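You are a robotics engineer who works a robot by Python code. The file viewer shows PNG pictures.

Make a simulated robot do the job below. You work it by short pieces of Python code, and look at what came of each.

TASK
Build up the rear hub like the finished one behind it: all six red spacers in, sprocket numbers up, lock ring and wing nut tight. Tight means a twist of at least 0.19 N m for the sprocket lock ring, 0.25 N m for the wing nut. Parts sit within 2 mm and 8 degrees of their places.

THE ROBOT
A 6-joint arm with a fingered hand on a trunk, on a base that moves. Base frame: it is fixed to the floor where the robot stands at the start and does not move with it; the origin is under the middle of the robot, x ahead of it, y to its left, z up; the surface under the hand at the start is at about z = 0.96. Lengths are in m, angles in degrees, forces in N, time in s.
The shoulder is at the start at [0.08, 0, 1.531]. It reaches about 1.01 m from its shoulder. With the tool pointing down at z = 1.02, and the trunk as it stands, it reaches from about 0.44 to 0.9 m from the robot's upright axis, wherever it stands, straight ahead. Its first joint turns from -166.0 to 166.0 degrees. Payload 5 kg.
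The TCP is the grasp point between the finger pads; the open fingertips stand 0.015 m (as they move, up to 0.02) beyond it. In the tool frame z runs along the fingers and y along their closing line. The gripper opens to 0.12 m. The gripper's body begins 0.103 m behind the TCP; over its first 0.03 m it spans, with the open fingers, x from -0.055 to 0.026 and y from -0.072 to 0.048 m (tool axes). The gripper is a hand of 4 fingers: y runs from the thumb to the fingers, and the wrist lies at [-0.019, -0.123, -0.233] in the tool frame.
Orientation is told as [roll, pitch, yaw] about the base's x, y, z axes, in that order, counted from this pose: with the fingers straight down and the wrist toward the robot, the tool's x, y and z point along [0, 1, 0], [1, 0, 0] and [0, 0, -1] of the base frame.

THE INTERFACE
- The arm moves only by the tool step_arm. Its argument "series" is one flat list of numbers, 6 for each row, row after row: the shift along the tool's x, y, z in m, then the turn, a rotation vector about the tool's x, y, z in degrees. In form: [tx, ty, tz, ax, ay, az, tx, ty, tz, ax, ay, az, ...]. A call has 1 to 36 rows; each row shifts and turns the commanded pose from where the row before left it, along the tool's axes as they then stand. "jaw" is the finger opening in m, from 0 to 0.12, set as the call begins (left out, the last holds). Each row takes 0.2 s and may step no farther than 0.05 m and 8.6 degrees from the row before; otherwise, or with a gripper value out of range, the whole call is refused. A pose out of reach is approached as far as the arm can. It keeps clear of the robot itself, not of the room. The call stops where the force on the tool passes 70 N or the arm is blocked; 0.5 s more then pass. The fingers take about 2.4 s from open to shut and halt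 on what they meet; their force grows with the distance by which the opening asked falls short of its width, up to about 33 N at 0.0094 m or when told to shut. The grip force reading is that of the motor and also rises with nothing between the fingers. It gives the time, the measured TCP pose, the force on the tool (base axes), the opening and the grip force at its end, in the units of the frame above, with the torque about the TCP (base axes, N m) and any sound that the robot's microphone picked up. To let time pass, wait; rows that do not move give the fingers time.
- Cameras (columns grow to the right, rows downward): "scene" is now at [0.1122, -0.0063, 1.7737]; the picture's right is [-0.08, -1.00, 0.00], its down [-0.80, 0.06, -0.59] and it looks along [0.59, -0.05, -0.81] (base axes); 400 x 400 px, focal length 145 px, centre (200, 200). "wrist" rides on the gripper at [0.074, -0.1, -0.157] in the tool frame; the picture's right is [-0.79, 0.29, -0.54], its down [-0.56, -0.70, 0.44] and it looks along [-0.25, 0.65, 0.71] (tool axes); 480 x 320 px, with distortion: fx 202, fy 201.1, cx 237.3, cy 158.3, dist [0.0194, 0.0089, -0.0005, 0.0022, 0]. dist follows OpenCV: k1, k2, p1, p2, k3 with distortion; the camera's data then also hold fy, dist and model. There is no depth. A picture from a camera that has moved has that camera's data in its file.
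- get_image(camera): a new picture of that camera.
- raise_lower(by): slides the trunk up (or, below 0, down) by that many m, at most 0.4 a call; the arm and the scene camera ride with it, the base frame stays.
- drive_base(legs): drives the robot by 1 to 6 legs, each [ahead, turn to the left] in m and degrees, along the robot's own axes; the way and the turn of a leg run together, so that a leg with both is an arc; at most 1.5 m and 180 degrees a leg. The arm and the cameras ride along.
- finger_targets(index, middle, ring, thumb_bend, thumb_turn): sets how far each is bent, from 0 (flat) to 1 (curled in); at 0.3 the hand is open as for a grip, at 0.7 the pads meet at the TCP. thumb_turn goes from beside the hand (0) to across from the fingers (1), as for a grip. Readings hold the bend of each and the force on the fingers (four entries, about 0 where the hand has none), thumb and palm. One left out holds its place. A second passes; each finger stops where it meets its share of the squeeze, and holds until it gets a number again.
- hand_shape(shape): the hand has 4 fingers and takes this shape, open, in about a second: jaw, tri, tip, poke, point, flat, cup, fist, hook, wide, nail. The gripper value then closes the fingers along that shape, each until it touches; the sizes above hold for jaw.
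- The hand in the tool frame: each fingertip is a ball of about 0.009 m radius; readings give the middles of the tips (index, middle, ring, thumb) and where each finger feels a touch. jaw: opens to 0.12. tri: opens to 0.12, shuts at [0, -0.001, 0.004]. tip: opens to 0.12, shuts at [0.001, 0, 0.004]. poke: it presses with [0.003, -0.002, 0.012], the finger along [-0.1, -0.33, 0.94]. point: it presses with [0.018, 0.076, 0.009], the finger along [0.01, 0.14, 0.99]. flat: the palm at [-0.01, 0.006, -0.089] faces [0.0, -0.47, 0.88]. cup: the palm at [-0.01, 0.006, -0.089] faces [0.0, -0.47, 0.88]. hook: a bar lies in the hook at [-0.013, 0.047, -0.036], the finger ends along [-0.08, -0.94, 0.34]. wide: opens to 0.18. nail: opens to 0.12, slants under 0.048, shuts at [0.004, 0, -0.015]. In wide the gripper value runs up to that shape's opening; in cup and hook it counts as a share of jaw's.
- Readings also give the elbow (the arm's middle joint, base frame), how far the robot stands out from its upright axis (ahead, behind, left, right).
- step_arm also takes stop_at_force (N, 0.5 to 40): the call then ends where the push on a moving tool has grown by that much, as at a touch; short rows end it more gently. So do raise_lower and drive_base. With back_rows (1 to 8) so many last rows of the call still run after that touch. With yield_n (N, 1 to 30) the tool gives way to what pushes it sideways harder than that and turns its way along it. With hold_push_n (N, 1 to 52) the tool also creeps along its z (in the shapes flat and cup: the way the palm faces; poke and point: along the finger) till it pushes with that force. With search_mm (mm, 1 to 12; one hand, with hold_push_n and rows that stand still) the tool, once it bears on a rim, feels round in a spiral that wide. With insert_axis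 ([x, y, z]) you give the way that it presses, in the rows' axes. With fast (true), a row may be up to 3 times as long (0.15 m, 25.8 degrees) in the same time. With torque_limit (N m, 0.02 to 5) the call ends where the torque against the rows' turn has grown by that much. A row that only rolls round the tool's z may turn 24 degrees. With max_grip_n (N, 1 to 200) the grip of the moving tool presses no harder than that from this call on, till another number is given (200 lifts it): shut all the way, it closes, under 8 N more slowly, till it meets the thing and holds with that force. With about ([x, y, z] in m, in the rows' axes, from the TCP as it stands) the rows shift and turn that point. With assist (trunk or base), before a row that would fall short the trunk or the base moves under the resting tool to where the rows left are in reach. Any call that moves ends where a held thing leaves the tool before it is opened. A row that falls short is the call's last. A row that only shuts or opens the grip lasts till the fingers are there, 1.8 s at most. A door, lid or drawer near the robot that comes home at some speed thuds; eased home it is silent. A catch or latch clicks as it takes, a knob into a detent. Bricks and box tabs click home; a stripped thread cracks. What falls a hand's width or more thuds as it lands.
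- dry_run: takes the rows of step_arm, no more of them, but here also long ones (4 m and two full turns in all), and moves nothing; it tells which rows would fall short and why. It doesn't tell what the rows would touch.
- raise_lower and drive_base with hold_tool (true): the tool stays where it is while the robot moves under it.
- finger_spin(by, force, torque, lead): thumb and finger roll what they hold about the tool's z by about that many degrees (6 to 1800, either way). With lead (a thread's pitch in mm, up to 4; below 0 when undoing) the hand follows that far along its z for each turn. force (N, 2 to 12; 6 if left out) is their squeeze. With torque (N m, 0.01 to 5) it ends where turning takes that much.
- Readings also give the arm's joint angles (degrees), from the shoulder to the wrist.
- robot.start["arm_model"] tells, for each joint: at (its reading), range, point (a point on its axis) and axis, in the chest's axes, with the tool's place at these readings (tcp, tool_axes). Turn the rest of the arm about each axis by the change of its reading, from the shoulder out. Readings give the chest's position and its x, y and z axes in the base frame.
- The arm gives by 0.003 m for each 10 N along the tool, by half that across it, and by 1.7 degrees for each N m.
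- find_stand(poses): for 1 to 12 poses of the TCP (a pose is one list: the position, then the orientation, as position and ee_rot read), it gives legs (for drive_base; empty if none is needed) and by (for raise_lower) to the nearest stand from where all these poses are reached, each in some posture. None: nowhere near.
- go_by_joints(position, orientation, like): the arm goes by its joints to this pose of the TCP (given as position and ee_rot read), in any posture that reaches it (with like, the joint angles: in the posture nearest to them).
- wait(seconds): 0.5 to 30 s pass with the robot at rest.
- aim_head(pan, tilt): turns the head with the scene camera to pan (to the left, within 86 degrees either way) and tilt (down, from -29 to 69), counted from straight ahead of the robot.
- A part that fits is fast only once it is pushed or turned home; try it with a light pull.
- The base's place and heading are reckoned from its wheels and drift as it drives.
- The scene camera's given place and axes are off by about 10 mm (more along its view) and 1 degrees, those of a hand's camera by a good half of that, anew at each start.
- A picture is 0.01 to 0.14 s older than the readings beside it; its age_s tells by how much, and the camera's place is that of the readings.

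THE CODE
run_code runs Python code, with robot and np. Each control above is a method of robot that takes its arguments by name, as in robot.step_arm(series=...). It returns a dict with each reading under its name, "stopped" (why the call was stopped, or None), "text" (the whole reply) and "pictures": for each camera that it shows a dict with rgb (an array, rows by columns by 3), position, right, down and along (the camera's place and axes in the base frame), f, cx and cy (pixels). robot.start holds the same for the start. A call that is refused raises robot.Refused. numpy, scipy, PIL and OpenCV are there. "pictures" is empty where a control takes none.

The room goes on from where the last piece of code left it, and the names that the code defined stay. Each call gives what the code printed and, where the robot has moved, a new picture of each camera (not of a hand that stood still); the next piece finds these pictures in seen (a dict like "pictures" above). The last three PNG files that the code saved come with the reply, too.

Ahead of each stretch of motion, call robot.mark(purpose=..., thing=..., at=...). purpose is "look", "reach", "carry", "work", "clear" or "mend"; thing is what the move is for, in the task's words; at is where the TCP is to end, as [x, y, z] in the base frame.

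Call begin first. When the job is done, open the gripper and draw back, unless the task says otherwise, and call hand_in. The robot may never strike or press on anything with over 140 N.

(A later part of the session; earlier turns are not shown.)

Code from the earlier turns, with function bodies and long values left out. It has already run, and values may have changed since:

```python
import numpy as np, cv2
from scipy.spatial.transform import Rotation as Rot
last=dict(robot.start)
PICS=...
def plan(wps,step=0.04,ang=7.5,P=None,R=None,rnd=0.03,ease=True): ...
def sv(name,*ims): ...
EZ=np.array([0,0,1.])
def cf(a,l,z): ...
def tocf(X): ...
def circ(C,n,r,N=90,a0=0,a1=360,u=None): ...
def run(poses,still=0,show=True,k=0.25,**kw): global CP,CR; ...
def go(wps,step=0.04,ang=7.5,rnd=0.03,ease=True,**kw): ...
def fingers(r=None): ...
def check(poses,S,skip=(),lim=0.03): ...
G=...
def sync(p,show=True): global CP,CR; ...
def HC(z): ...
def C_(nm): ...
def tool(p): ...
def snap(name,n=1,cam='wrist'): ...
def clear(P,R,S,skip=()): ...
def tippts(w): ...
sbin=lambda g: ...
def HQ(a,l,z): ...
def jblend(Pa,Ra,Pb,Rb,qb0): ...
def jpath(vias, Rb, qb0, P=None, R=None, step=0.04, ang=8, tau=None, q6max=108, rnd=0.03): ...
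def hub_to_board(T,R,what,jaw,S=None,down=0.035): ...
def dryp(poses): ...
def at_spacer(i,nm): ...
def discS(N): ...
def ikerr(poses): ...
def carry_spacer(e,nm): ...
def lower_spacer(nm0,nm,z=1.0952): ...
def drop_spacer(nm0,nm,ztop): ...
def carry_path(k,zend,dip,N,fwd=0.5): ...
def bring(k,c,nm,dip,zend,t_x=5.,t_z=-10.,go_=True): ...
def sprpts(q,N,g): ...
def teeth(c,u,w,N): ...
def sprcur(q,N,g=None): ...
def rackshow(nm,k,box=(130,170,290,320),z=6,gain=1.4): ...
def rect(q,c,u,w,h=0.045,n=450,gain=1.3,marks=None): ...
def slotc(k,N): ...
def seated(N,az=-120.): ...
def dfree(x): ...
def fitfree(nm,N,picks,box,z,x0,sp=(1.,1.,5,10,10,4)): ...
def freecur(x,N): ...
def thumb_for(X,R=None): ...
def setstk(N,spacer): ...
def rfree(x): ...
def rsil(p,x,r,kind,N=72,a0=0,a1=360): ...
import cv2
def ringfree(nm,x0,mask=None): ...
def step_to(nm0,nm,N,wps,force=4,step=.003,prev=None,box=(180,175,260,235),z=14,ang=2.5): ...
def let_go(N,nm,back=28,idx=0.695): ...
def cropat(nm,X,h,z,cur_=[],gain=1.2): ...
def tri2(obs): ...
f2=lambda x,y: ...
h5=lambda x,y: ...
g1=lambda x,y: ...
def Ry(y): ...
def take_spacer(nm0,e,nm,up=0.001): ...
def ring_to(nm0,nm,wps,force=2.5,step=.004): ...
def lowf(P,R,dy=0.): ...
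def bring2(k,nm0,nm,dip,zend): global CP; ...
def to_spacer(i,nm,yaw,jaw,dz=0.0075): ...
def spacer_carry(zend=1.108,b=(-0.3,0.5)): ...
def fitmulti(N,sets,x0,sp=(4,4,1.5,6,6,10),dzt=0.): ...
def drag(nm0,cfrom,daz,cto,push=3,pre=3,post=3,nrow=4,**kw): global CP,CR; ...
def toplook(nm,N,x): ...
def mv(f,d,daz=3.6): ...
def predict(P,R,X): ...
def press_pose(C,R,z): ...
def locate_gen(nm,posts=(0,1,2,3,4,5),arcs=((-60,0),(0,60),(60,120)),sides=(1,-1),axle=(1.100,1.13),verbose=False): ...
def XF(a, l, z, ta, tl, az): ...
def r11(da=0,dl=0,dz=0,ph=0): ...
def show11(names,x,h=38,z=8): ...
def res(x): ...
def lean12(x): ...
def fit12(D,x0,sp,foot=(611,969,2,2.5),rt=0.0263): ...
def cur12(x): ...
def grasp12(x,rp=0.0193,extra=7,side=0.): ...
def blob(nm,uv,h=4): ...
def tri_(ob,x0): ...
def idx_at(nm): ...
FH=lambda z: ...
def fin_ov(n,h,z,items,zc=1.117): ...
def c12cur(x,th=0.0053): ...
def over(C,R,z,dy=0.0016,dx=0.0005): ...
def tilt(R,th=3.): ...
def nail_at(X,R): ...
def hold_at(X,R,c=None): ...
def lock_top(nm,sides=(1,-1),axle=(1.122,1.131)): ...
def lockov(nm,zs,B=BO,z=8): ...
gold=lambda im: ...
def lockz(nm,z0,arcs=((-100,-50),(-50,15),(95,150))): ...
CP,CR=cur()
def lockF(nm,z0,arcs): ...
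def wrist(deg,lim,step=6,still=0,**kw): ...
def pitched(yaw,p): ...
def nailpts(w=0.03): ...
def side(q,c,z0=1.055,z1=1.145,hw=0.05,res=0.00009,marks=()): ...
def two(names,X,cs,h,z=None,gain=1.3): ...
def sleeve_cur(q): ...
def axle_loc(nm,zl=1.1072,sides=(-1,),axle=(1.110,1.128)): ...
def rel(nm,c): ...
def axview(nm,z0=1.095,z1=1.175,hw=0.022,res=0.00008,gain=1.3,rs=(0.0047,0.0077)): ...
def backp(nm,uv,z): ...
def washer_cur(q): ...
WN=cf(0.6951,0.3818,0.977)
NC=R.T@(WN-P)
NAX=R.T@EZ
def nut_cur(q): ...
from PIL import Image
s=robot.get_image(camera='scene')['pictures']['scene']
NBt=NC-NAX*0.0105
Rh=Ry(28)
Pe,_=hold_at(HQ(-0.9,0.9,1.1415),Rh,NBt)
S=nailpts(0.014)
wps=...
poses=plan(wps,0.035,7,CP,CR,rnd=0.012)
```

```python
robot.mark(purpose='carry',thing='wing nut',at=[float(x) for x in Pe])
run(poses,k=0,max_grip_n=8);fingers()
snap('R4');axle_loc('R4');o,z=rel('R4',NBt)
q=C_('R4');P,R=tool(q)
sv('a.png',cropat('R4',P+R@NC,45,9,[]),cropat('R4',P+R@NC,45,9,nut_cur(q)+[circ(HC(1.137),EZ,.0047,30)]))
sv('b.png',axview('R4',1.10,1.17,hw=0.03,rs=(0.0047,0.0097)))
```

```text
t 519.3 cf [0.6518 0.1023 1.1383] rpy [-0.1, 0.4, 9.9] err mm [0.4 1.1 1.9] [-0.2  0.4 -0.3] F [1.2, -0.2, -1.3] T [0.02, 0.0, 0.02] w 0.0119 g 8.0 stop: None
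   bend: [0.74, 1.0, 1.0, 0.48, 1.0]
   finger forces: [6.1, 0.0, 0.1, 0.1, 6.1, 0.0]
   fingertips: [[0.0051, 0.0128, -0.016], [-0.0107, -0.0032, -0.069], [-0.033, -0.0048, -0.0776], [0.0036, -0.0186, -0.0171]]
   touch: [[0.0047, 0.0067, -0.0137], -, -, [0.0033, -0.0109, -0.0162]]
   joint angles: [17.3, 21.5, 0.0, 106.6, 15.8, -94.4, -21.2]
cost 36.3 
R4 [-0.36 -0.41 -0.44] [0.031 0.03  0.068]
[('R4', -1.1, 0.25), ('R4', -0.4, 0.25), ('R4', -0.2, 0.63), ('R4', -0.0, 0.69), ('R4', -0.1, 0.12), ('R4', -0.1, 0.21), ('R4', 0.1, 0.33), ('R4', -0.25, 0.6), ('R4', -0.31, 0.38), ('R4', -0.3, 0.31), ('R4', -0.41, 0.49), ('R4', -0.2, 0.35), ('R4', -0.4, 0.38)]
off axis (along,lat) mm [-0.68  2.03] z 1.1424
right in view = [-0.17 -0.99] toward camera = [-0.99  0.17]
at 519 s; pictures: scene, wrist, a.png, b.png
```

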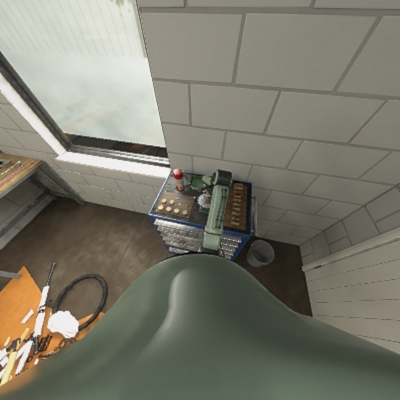

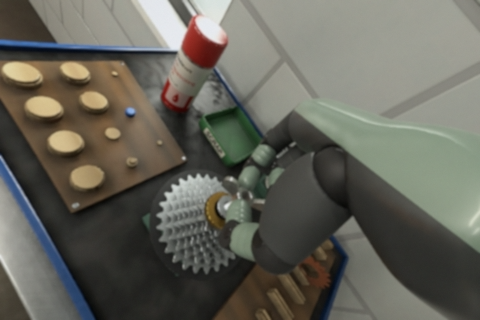

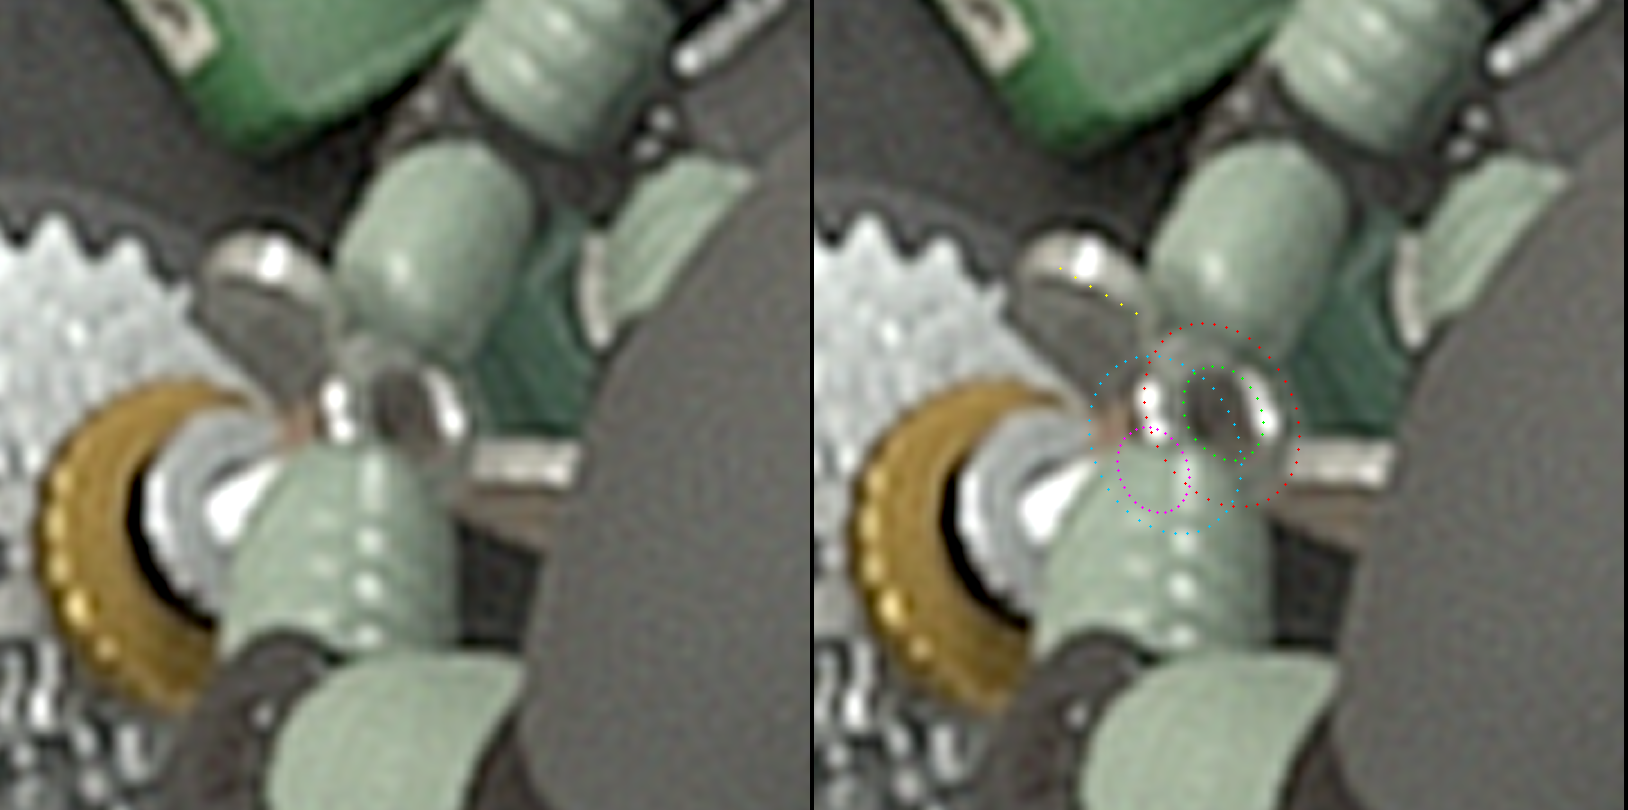

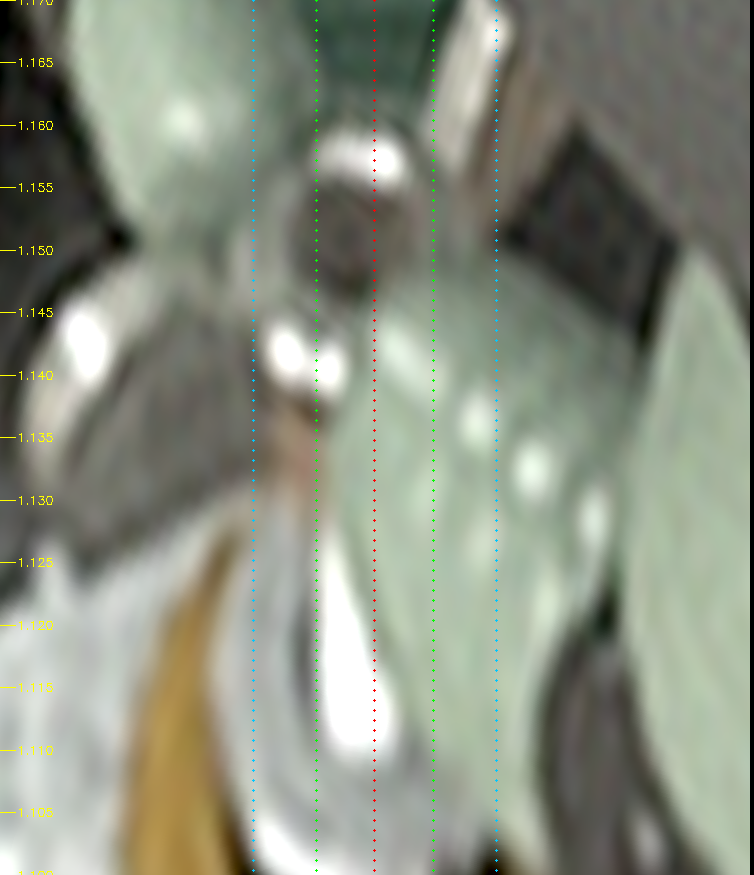

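```python
def ballc(q,X,r):
    d=X-q['position'];d/=np.linalg.norm(d);return circ(X,d,r,40)
ims=[]
for nm in('R2','R3','R4'):
    q=C_(nm);P,R=tool(q)
    ti=P+R@np.array([0.0051,0.01375,-0.015]);tt=P+R@np.array([0.0035,-0.0187,-0.0174])
    ims.append(cropat(nm,P+R@NC,30,10,[ballc(q,ti,.009),ballc(q,tt,.009),circ(P+R@NC,R@NAX,.005,24),circ(P+R@NC,R@NAX,.0085,40)]))
sv('a.png',*ims)
sv('b.png',*[cropat(nm,tool(C_(nm))[0]+tool(C_(nm))[1]@NC,30,10,[]) for nm in('R2','R3','R4')])
print({k:round(G[k],5) for k in ('ex','ey','ez','eax','eay','eaz')},WN)
```

```text
{'ex': np.float64(0.00129), 'ey': np.float64(5e-05), 'ez': np.float64(-0.00191), 'eax': np.float64(0.15746), 'eay': np.float64(-0.29817), 'eaz': np.float64(-0.11476)} [0.7785 0.151  0.977 ]
at 519 s; pictures: a.png, b.png
```

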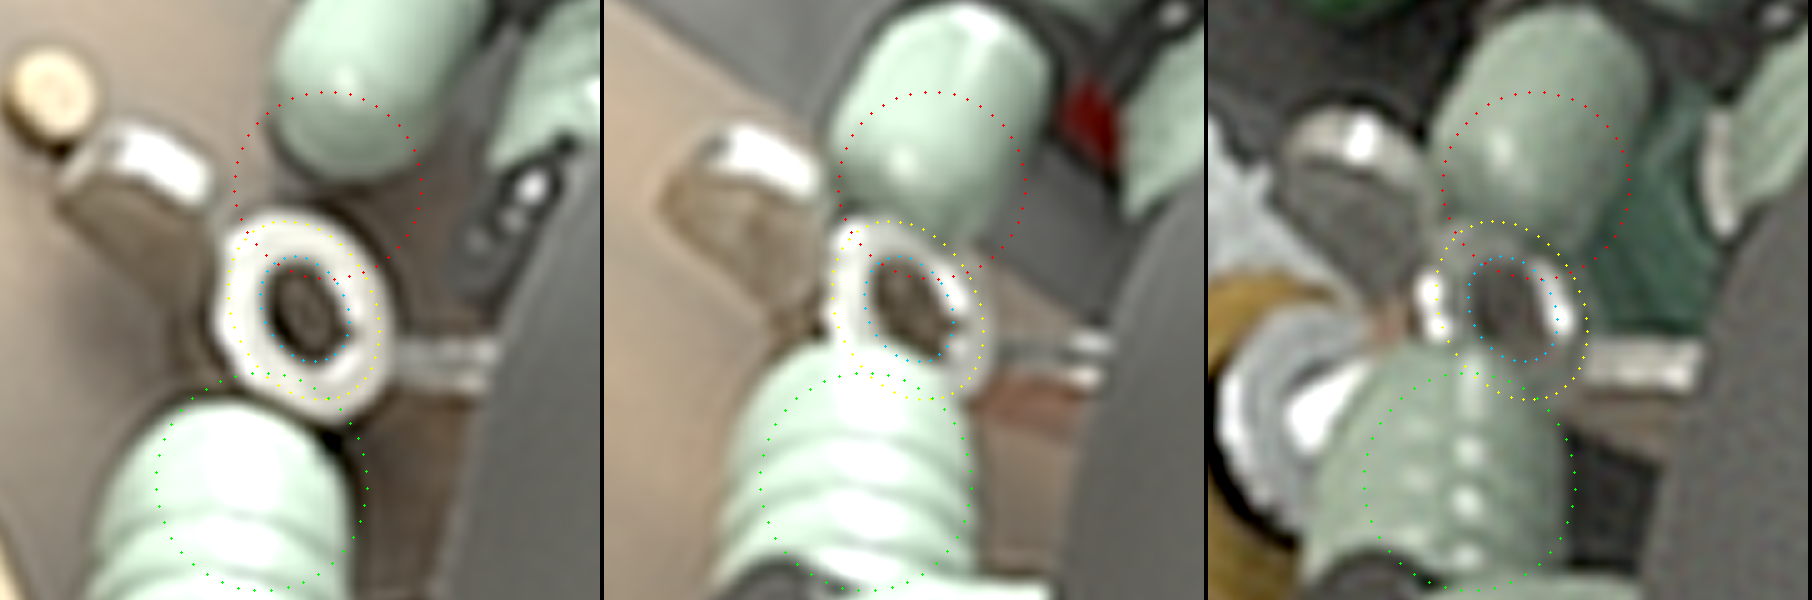

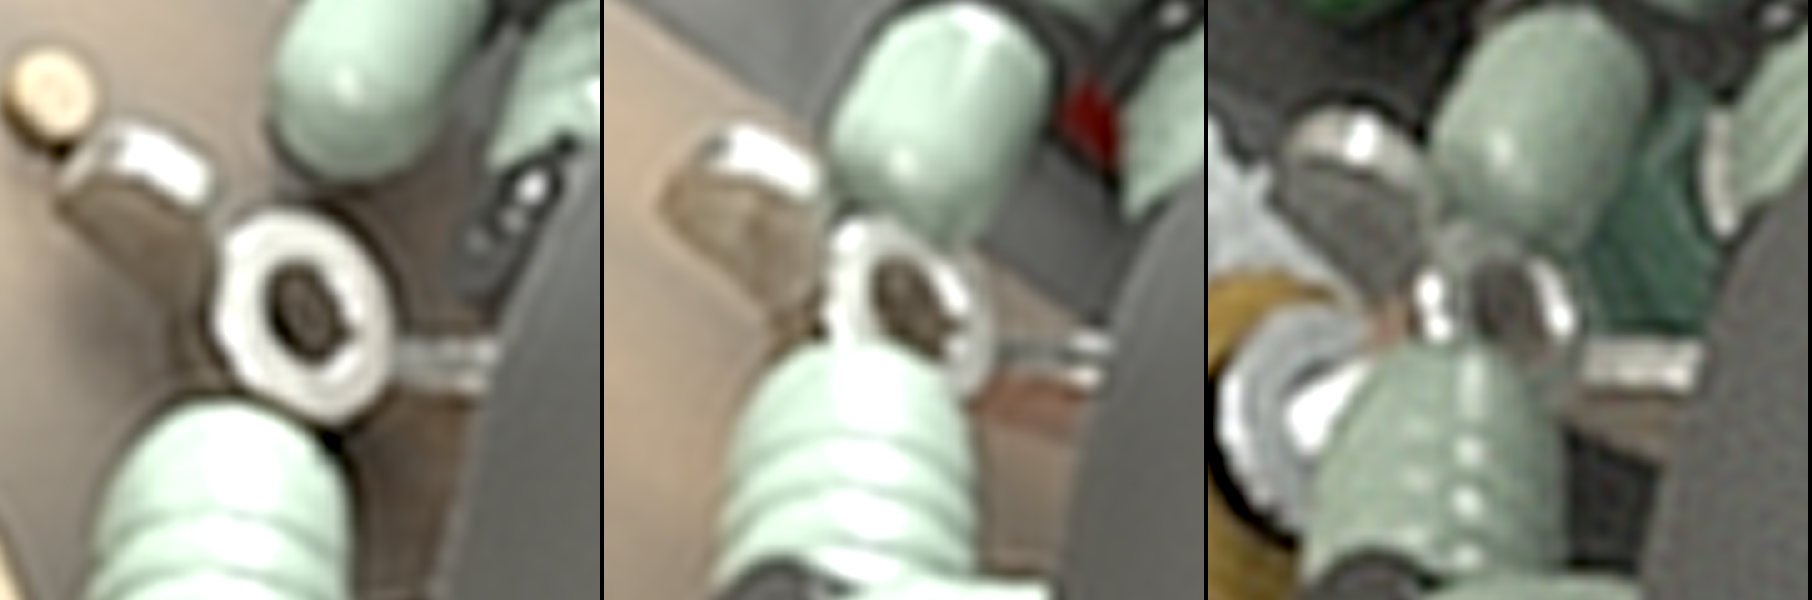

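```python
sync(PICS['R4'])
Pe,_=hold_at(HQ(0.2,0.3,1.1392),Rh,NBt)
robot.mark(purpose='carry',thing='wing nut',at=[float(x) for x in hold_at(HC(1.135),Rh,NBt)[0]])
go([(Pe,Rh)],step=0.002,ease=False,k=0,stop_at_force=2)
snap('R5');axle_loc('R5');o,z=rel('R5',NBt)
q=C_('R5');P,R=tool(q);print(np.degrees(R@NAX)[:2])
sv('b.png',axview('R5',1.10,1.17,hw=0.03,rs=(0.0047,0.0097)))
```

```text
cam-pose minus cmd [0.5  0.99 0.89] [-0.18  0.41 -0.27]
t 520.0 cf [0.6531 0.1009 1.1338] rpy [-0.2, -0.1, 10.3] err mm [ 0.4  0.3 -0.3] [-0.2 -0.1  0.1] F [-0.6, -0.4, -0.2] T [0.01, 0.01, 0.02] w 0.0119 g 8.2 stop: None
cost 41.3 
R5 [ 0.45 -1.22 -0.94] [-0.06   0.032  0.076]
[('R5', -1.3, 0.21), ('R5', -0.6, 0.19), ('R5', -0.2, 0.69), ('R5', 0.05, 0.68), ('R5', -0.1, 0.1), ('R5', -0.0, 0.2), ('R5', -0.0, 0.6), ('R5', -0.5, 0.56), ('R5', -0.25, 0.25), ('R5', -0.2, 0.41), ('R5', -0.5, 0.37), ('R5', -0.2, 0.43), ('R5', -0.35, 0.49)]
off axis (along,lat) mm [1.01 0.05] z 1.1384
[-0.1892  0.3078]
right in view = [-0.14 -0.99] toward camera = [-0.99  0.14]
at 520 s; pictures: scene, wrist, b.png
```

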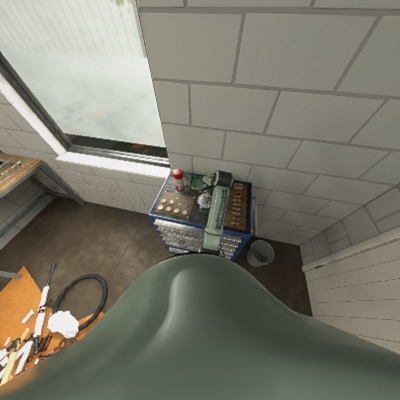

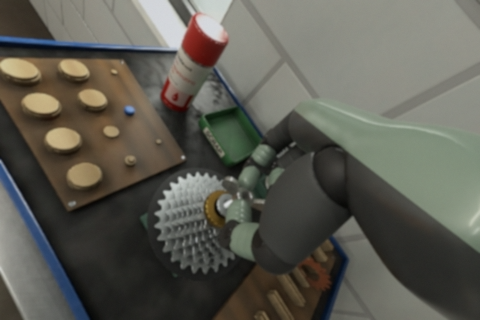

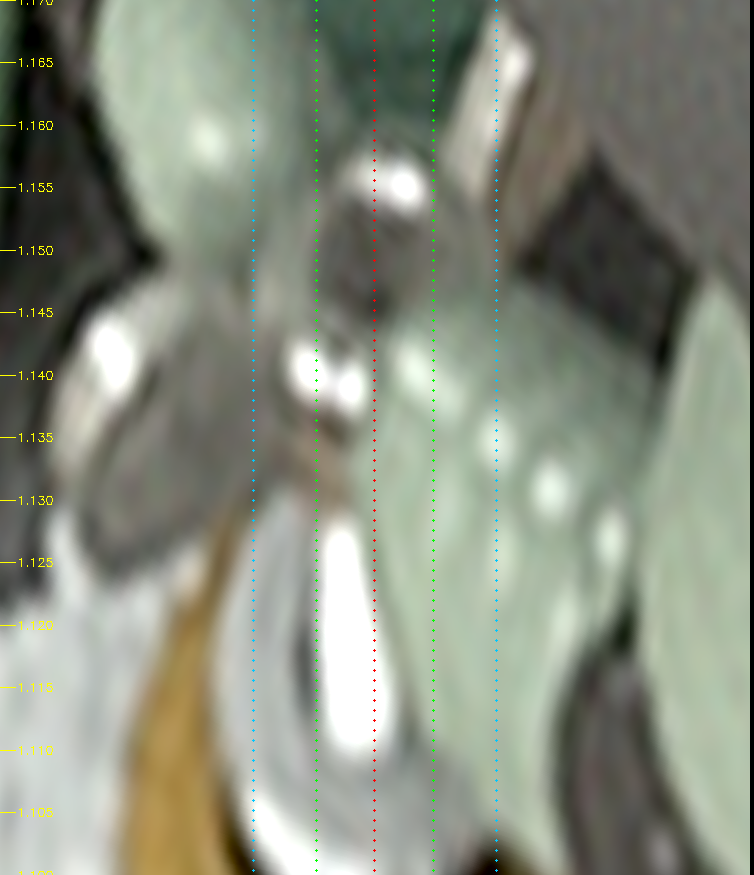

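```python
sync(PICS['R5'])
poses=[hold_at(HQ(0.0,0.4,z),Rh,NBt) for z in np.arange(1.1376,1.1285,-0.0011)]
run(poses,k=0,stop_at_force=1.8);fingers()
snap('R6');axle_loc('R6');o,z=rel('R6',NBt)
q=C_('R6');P,R=tool(q);print(np.degrees(R@NAX)[:2])
sv('a.png',cropat('R6',P+R@NC,45,9,[]),cropat('R6',P+R@NC,45,9,nut_cur(q)+[circ(HC(1.137),EZ,.0047,30)]))
sv('b.png',axview('R6',1.10,1.17,hw=0.03,rs=(0.0047,0.0097)))
```

```text
cam-pose minus cmd [ 0.71 -0.5  -0.82] [-0.24 -0.07  0.18]
t 522.1 cf [0.6529 0.0999 1.1239] rpy [0.2, -0.2, 10.2] err mm [ 0.  -0.7  0.2] [ 0.2 -0.2  0. ] F [0.3, 0.5, -0.4] T [-0.01, 0.0, 0.0] w 0.0123 g 7.6 stop: None
   bend: [0.74, 1.0, 1.0, 0.48, 1.0]
   finger forces: [7.0, 0.0, 0.0, 0.0, 6.6, 0.0]
   fingertips: [[0.0051, 0.0128, -0.016], [-0.0107, -0.0032, -0.069], [-0.033, -0.0048, -0.0776], [0.0043, -0.0184, -0.0149]]
   touch: [[0.0031, 0.0073, -0.0111], -, -, [0.0031, -0.0127, -0.0159]]
   joint angles: [17.8, 20.5, 0.0, 105.3, 16.8, -92.0, -22.4]
cost 44.5 
R6 [-0.01 -0.37 -0.9 ] [-0.065  0.067  0.091]
[('R6', -1.1, 0.79), ('R6', -0.6, 0.25), ('R6', -0.15, 0.77), ('R6', 0.05, 0.78), ('R6', -0.05, 0.81), ('R6', -0.0, 0.26), ('R6', -0.1, 0.66), ('R6', -0.4, 0.55), ('R6', -0.4, 0.42), ('R6', -0.29, 0.26), ('R6', -0.41, 0.31), ('R6', -0.3, 0.28), ('R6', -0.39, 0.35)]
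off axis (along,lat) mm [0.39 0.2 ] z 1.1286
[-0.1302 -0.1941]
right in view = [-0.14 -0.99] toward camera = [-0.99  0.14]
at 522 s; pictures: scene, wrist, a.png, b.png
```

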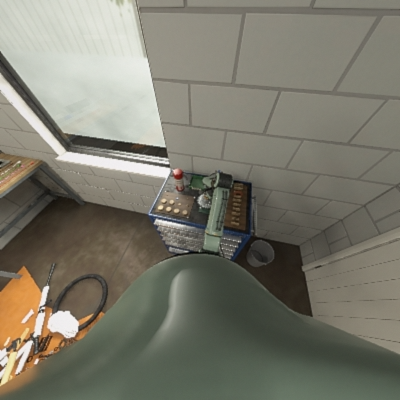

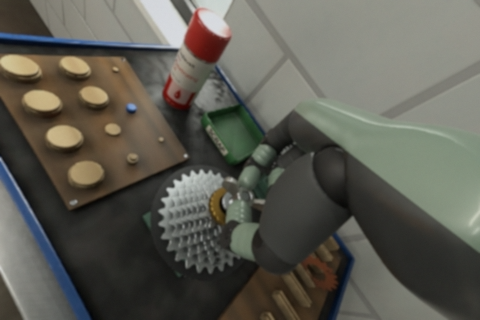

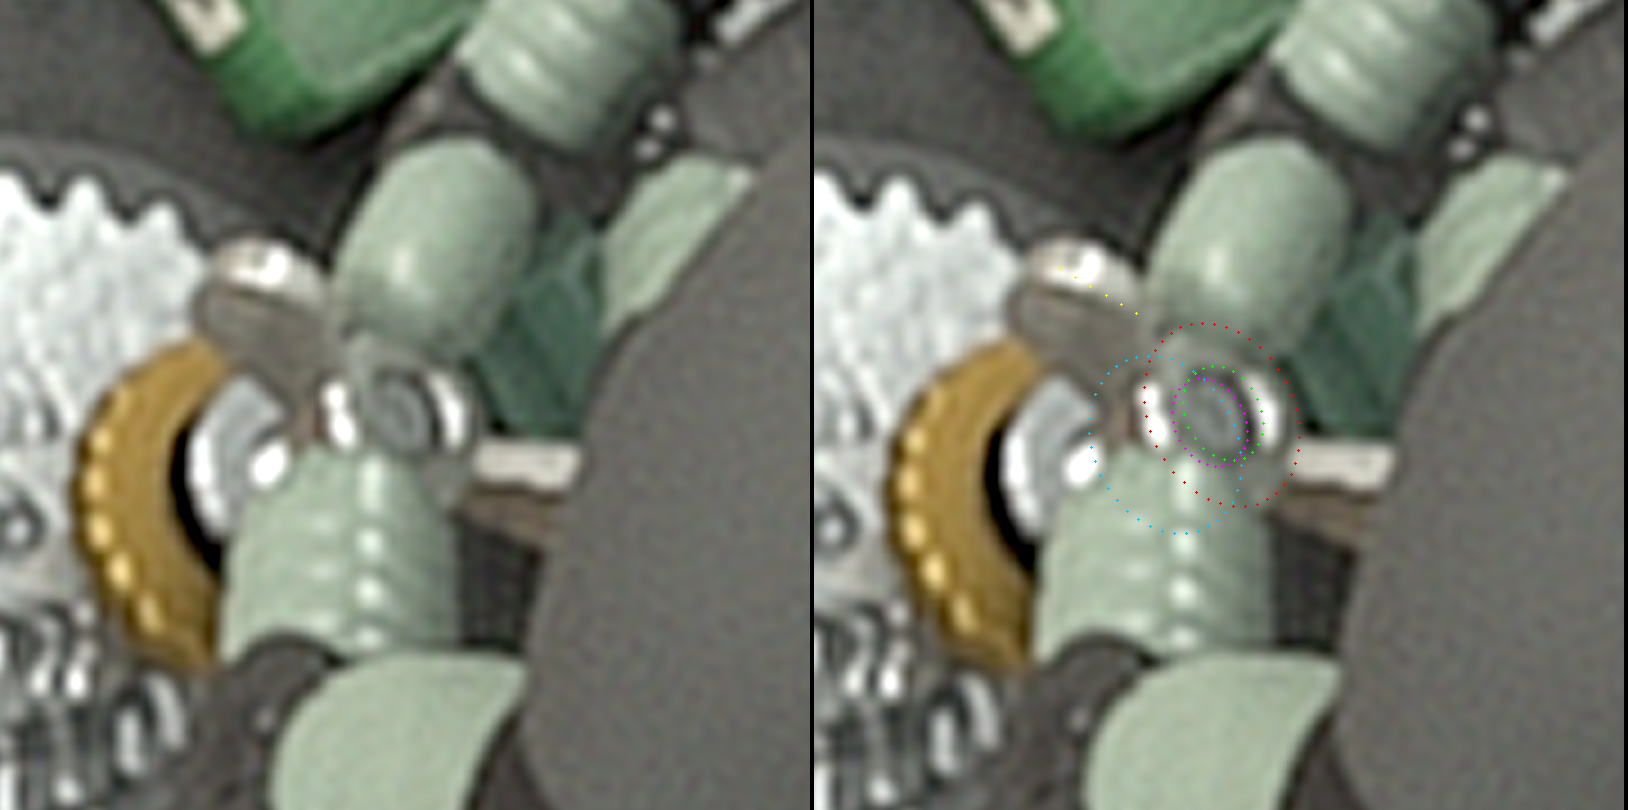

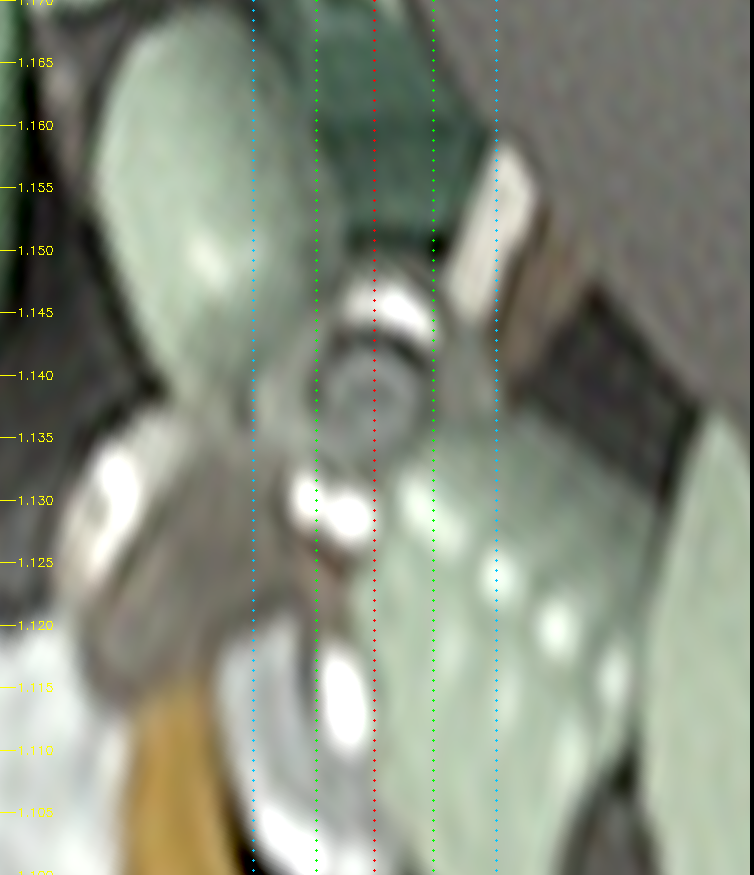

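```python
sync(PICS['R6'])
poses=[hold_at(HQ(0.2,0.3,z),Rh,NBt) for z in np.arange(1.1276,1.1165,-0.0011)]
run(poses,k=0,stop_at_force=2.0);fingers()
snap('R7');axle_loc('R7',axle=(1.110,1.118));o,z=rel('R7',NBt)
q=C_('R7');P,R=tool(q);print(np.degrees(R@NAX)[:2])
sv('a.png',cropat('R7',P+R@NC,45,9,[]),cropat('R7',P+R@NC,45,9,nut_cur(q)+[circ(HC(1.137),EZ,.0047,30)]))
sv('b.png',axview('R7',1.10,1.17,hw=0.03,rs=(0.0047,0.0097)))
```

```text
cam-pose minus cmd [ 0.32 -0.29 -0.18] [ 0.26 -0.01  0.16]
t 523.9 cf [0.6529 0.1006 1.119 ] rpy [-0.3, 0.0, 9.8] err mm [0.1 0.1 7.5] [-0.3 -0.1 -0.4] F [2.3, 0.7, -3.7] T [-0.01, 0.0, 0.01] w 0.0122 g 8.2 stop: stopped in row 7: the force on the tool changed by as much as was asked; the commanded pose now lies on the row's line, as far along as the tool got
   bend: [0.74, 1.0, 1.0, 0.48, 1.0]
   finger forces: [7.8, 0.1, 0.0, 0.1, 5.5, 0.1]
   fingertips: [[0.0048, 0.014, -0.0151], [-0.0107, -0.0032, -0.069], [-0.033, -0.0048, -0.0776], [0.0043, -0.0184, -0.0149]]
   touch: [[0.0026, 0.0065, -0.0113], -, -, [0.0028, -0.0108, -0.0161]]
   joint angles: [17.5, 19.9, 0.0, 105.2, 15.9, -91.2, -22.2]
cost 49.1 
R7 [-0.39  0.   -1.71] [0.028 0.065 0.105]
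[('R7', 1.4, 0.84), ('R7', -0.3, 0.23), ('R7', -0.21, 0.68), ('R7', -0.31, 0.81), ('R7', 0.4, 1.56), ('R7', 0.15, 0.07), ('R7', -0.0, 0.78), ('R7', -0.39, 0.46), ('R7', -0.35, 0.24), ('R7', -0.29, 0.37), ('R7', -0.59, 0.38), ('R7', -0.3, 0.23), ('R7', -0.39, 0.42)]
off axis (along,lat) mm [0.28 0.01] z 1.1225
[-0.1944  0.2462]
right in view = [-0.15 -0.99] toward camera = [-0.99  0.15]
at 524 s; pictures: scene, wrist, a.png, b.png
```

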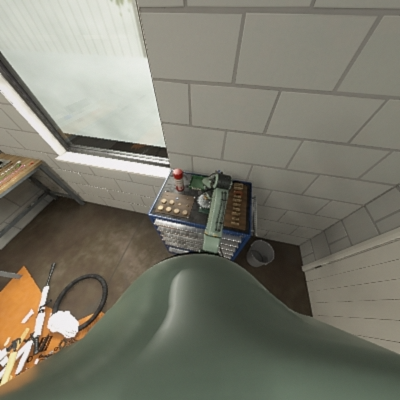

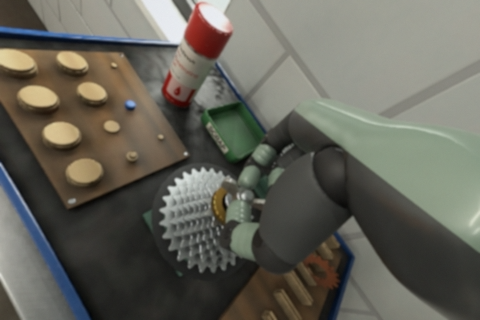

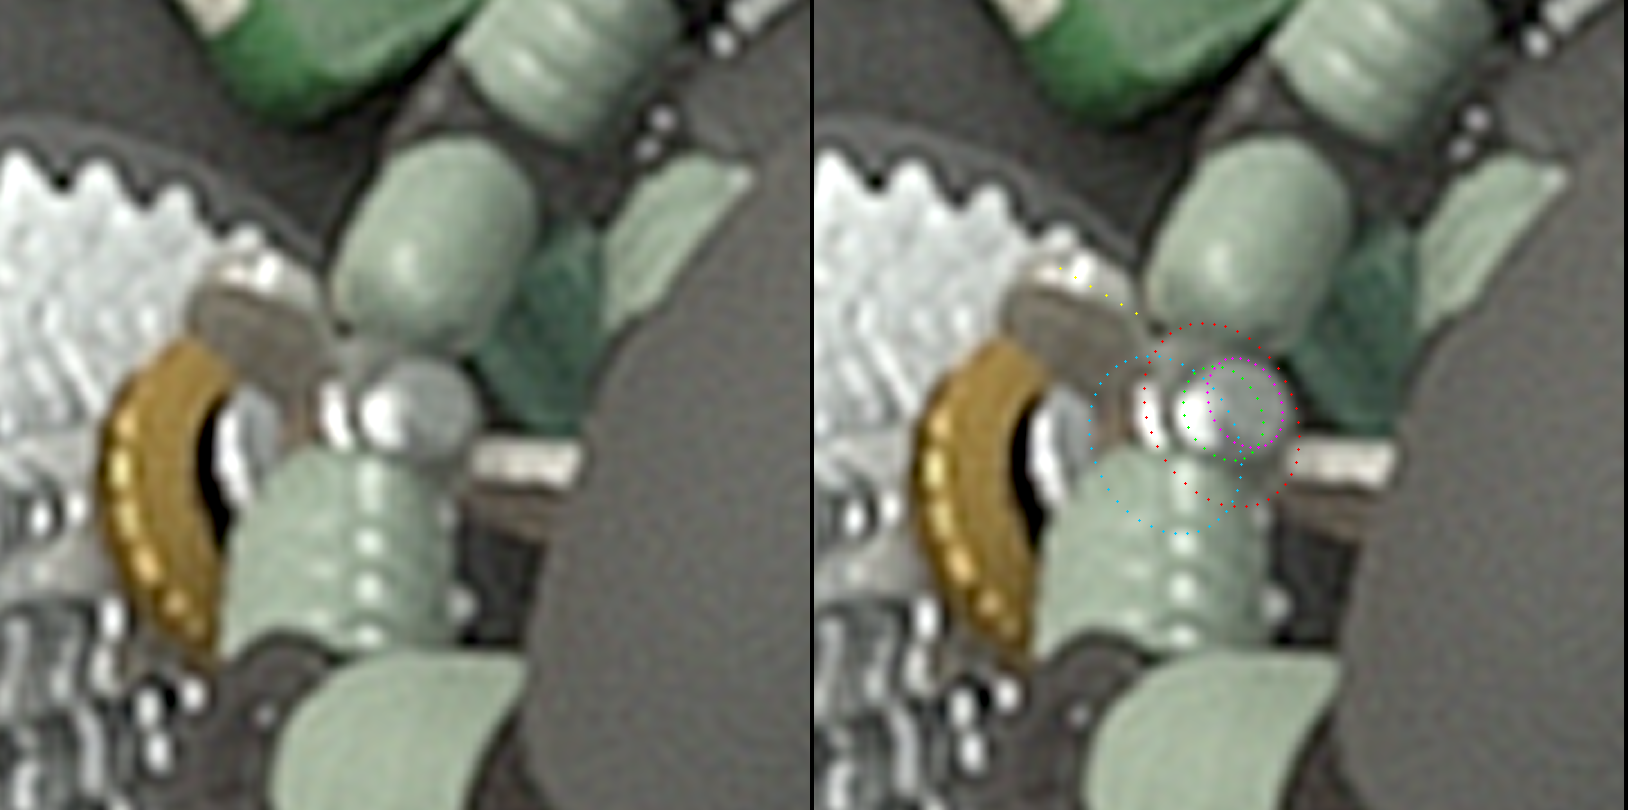

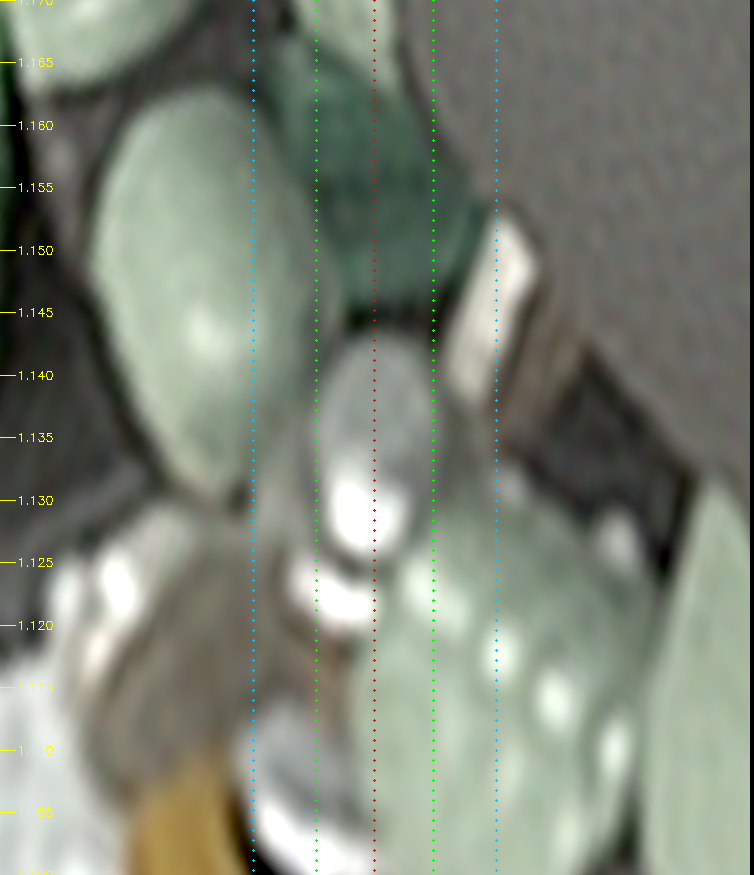

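```python
sync(PICS['R7'])
def turn_poses(deg,C,dz=0,step=8,dxy=(0,0)):
    P0,Ra=CP.copy(),CR.copy();n=int(np.ceil(abs(deg)/step));C=np.r_[C[:2],0];out=[]
    for f in np.arange(1,n+1)/n:
        Rz=Rot.from_rotvec([0,0,np.radians(-deg*f)]).as_matrix()
        out.append((P0+(Rz-np.eye(3))@((P0-C)*[1,1,0])+EZ*dz*f+np.r_[dxy,0]*min(1,f*n/2),Rz@Ra))
    return out
Cn=CP+CR@NBt
poses=turn_poses(88,Cn,dz=-0.0013,step=8,dxy=(0.0004,0.0001))
print(ikerr(poses));check(poses,nailpts(0.014),skip=('hub','stack'),lim=0.05)
```

```text
cam-pose minus cmd [-0.08 -0.47 -1.49] [ 0.11 -0.02  0.06]
(np.float64(2.3391937955411217e-11), np.float64(108.5223708115026))
rows 11 near: {} ik err 0.0 q end [  -2.   26.    0.   95.  -39. -109.   63.] max dq [2. 2. 0. 3. 6. 4. 8.]
at 524 s; pictures: none, as the robot has not moved
```

```python
robot.mark(purpose='work',thing='wing nut',at=[float(x) for x in poses[-1][0]])
run(poses,k=0,torque_limit=0.15);fingers()
snap('R8')
q=C_('R8');P,R=tool(q)
sv('a.png',cropat('R8',P+R@NC,45,9,[]),cropat('R8',P+R@NC,45,9,nut_cur(q)+[circ(HC(1.137),EZ,.0047,30)]))
```

```text
t 526.6 cf [0.6496 0.1001 1.1205] rpy [0.1, 0.1, -78.0] err mm [ 0.6 -1.8  4.3] [ 0.2 -0.3  0.1] F [2.2, -4.1, -1.0] T [0.05, 0.06, 0.03] w 0.0124 g 8.0 stop: None
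   bend: [0.73, 1.0, 1.0, 0.48, 1.0]
   finger forces: [8.1, 0.0, 0.0, 0.1, 3.8, 0.0]
   fingertips: [[0.0049, 0.0148, -0.014], [-0.0107, -0.0032, -0.069], [-0.033, -0.0048, -0.0776], [0.0036, -0.018, -0.0161]]
   touch: [[0.0007, 0.0091, -0.0112], -, -, [0.0027, -0.0104, -0.0154]]
   joint angles: [-1.5, 26.0, 0.0, 95.4, -38.6, -108.8, 62.5]
at 527 s; pictures: scene, wrist, a.png
```

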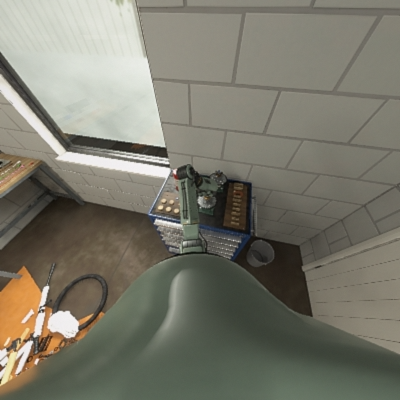

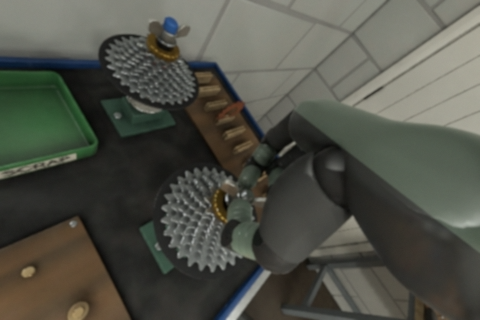

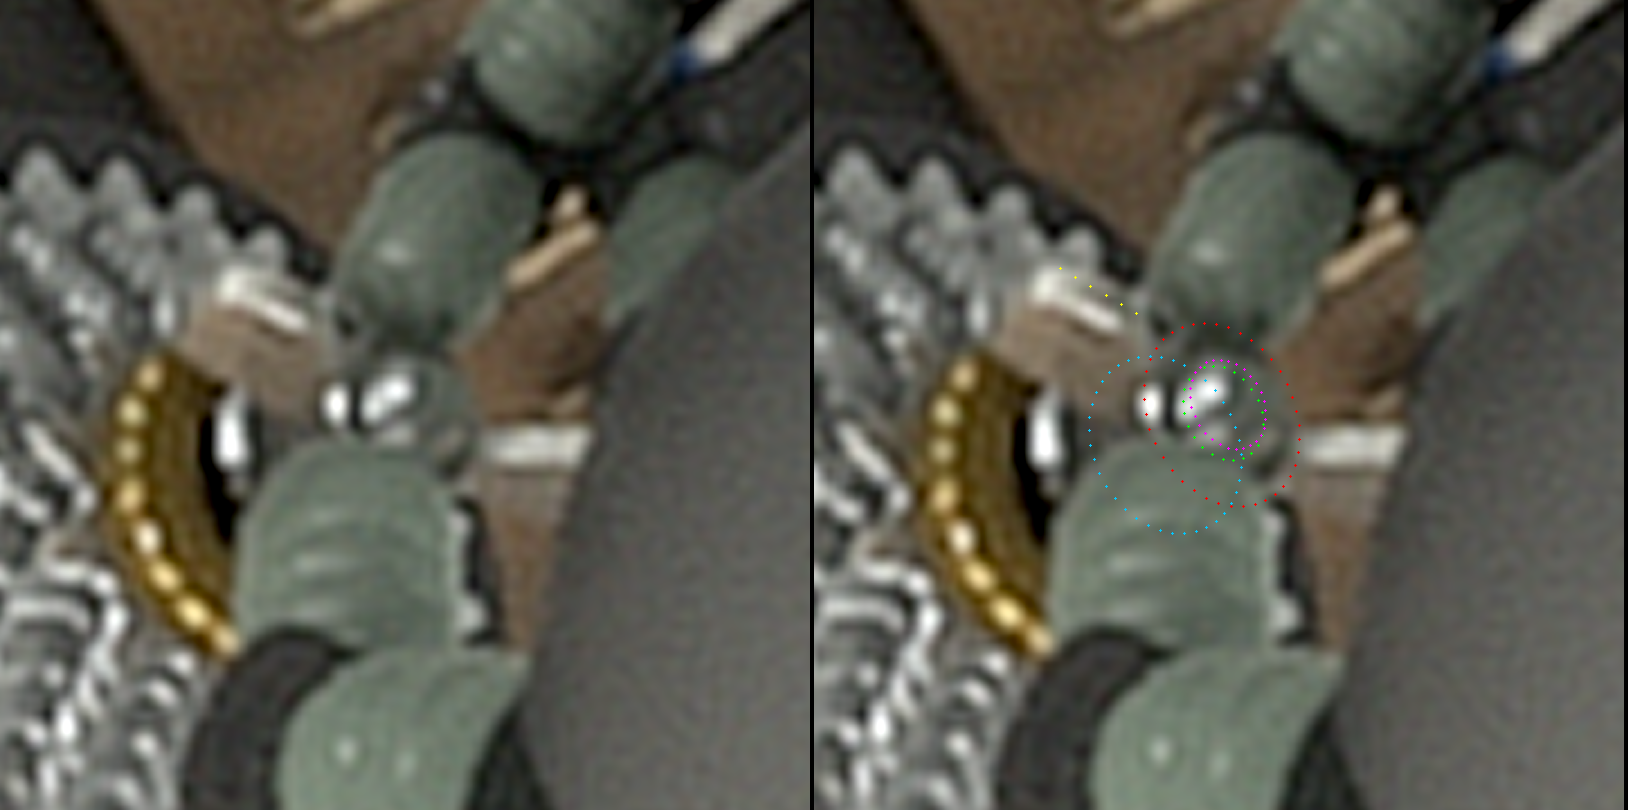

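```python
np.set_printoptions(precision=4,suppress=True,linewidth=160)
print(tippts(0.08)[:16])
P0=CP.copy();Ra=CR.copy()
poses=[(P0,Ra),(P0+EZ*0.002,Ra),(P0+EZ*0.006,Ra),(P0+EZ*0.010,Ra)]
for i,y in enumerate((-57,-51,-45,-42)):
    Rr=Ry(y);poses.append((np.r_[(HC(0)-Rr@np.array([0.003,0.002+0.001*i,0]))[:2],P0[2]+0.012+0.001*i],Rr))
print(ikerr(poses))
robot.mark(purpose='reach',thing='wing of the wing nut',at=[float(x) for x in poses[-1][0]])
run(poses,k=0,jaw=0.08);fingers()
snap('R9');q=C_('R9');P,R=tool(q)
sv('a.png',cropat('R9',HC(1.13),70,6,[]),cropat('R9',HC(1.13),70,6,[circ(HC(1.137),EZ,.0047,30),circ(HC(1.133),EZ,.0097,30),circ(HC(1.133),EZ,.026,72),circ(HC(1.107),EZ,.0196,40)]))
```

```text
[[ 0.      0.048   0.004   0.0095]
 [ 0.      0.052   0.0025  0.0095]
 [ 0.      0.056   0.001   0.0095]
 [ 0.      0.06   -0.0005  0.0095]
 [ 0.      0.064  -0.002   0.0105]
 [ 0.      0.0685 -0.008   0.0105]
 [ 0.      0.073  -0.014   0.0105]
 [ 0.      0.0775 -0.02    0.0105]
 [ 0.      0.082  -0.026   0.0115]
 [ 0.      0.0745 -0.0383  0.0115]
 [ 0.      0.067  -0.0505  0.0115]
 [ 0.      0.0595 -0.0628  0.0115]
 [ 0.      0.052  -0.075   0.0125]
 [ 0.      0.0475 -0.0812  0.0125]
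 [ 0.      0.043  -0.0875  0.0125]
 [ 0.      0.0385 -0.0938  0.0125]]
(np.float64(5.116702295249467e-12), np.float64(109.90859834429959))
t 530.7 cf [0.6461 0.1058 1.1349] rpy [-0.2, 0.0, -59.5] err mm [1.3 1.1 3.7] [-0.1  0.2  0.3] F [-0.5, -0.1, -0.4] T [-0.01, 0.0, -0.01] w 0.0798 g 0.0 stop: None
   bend: [0.43, 0.93, 0.95, 0.43, 0.99]
   finger forces: [0.0, 0.0, 0.0, 0.1, 0.0, 0.0]
   fingertips: [[0.0001, 0.0485, 0.005], [-0.011, -0.0051, -0.0568], [-0.0326, -0.0086, -0.0647], [-0.0002, -0.0501, 0.0036]]
   joint angles: [0.0, 22.5, 0.0, 103.9, -32.3, -103.3, 45.3]
at 531 s; pictures: scene, wrist, a.png
```

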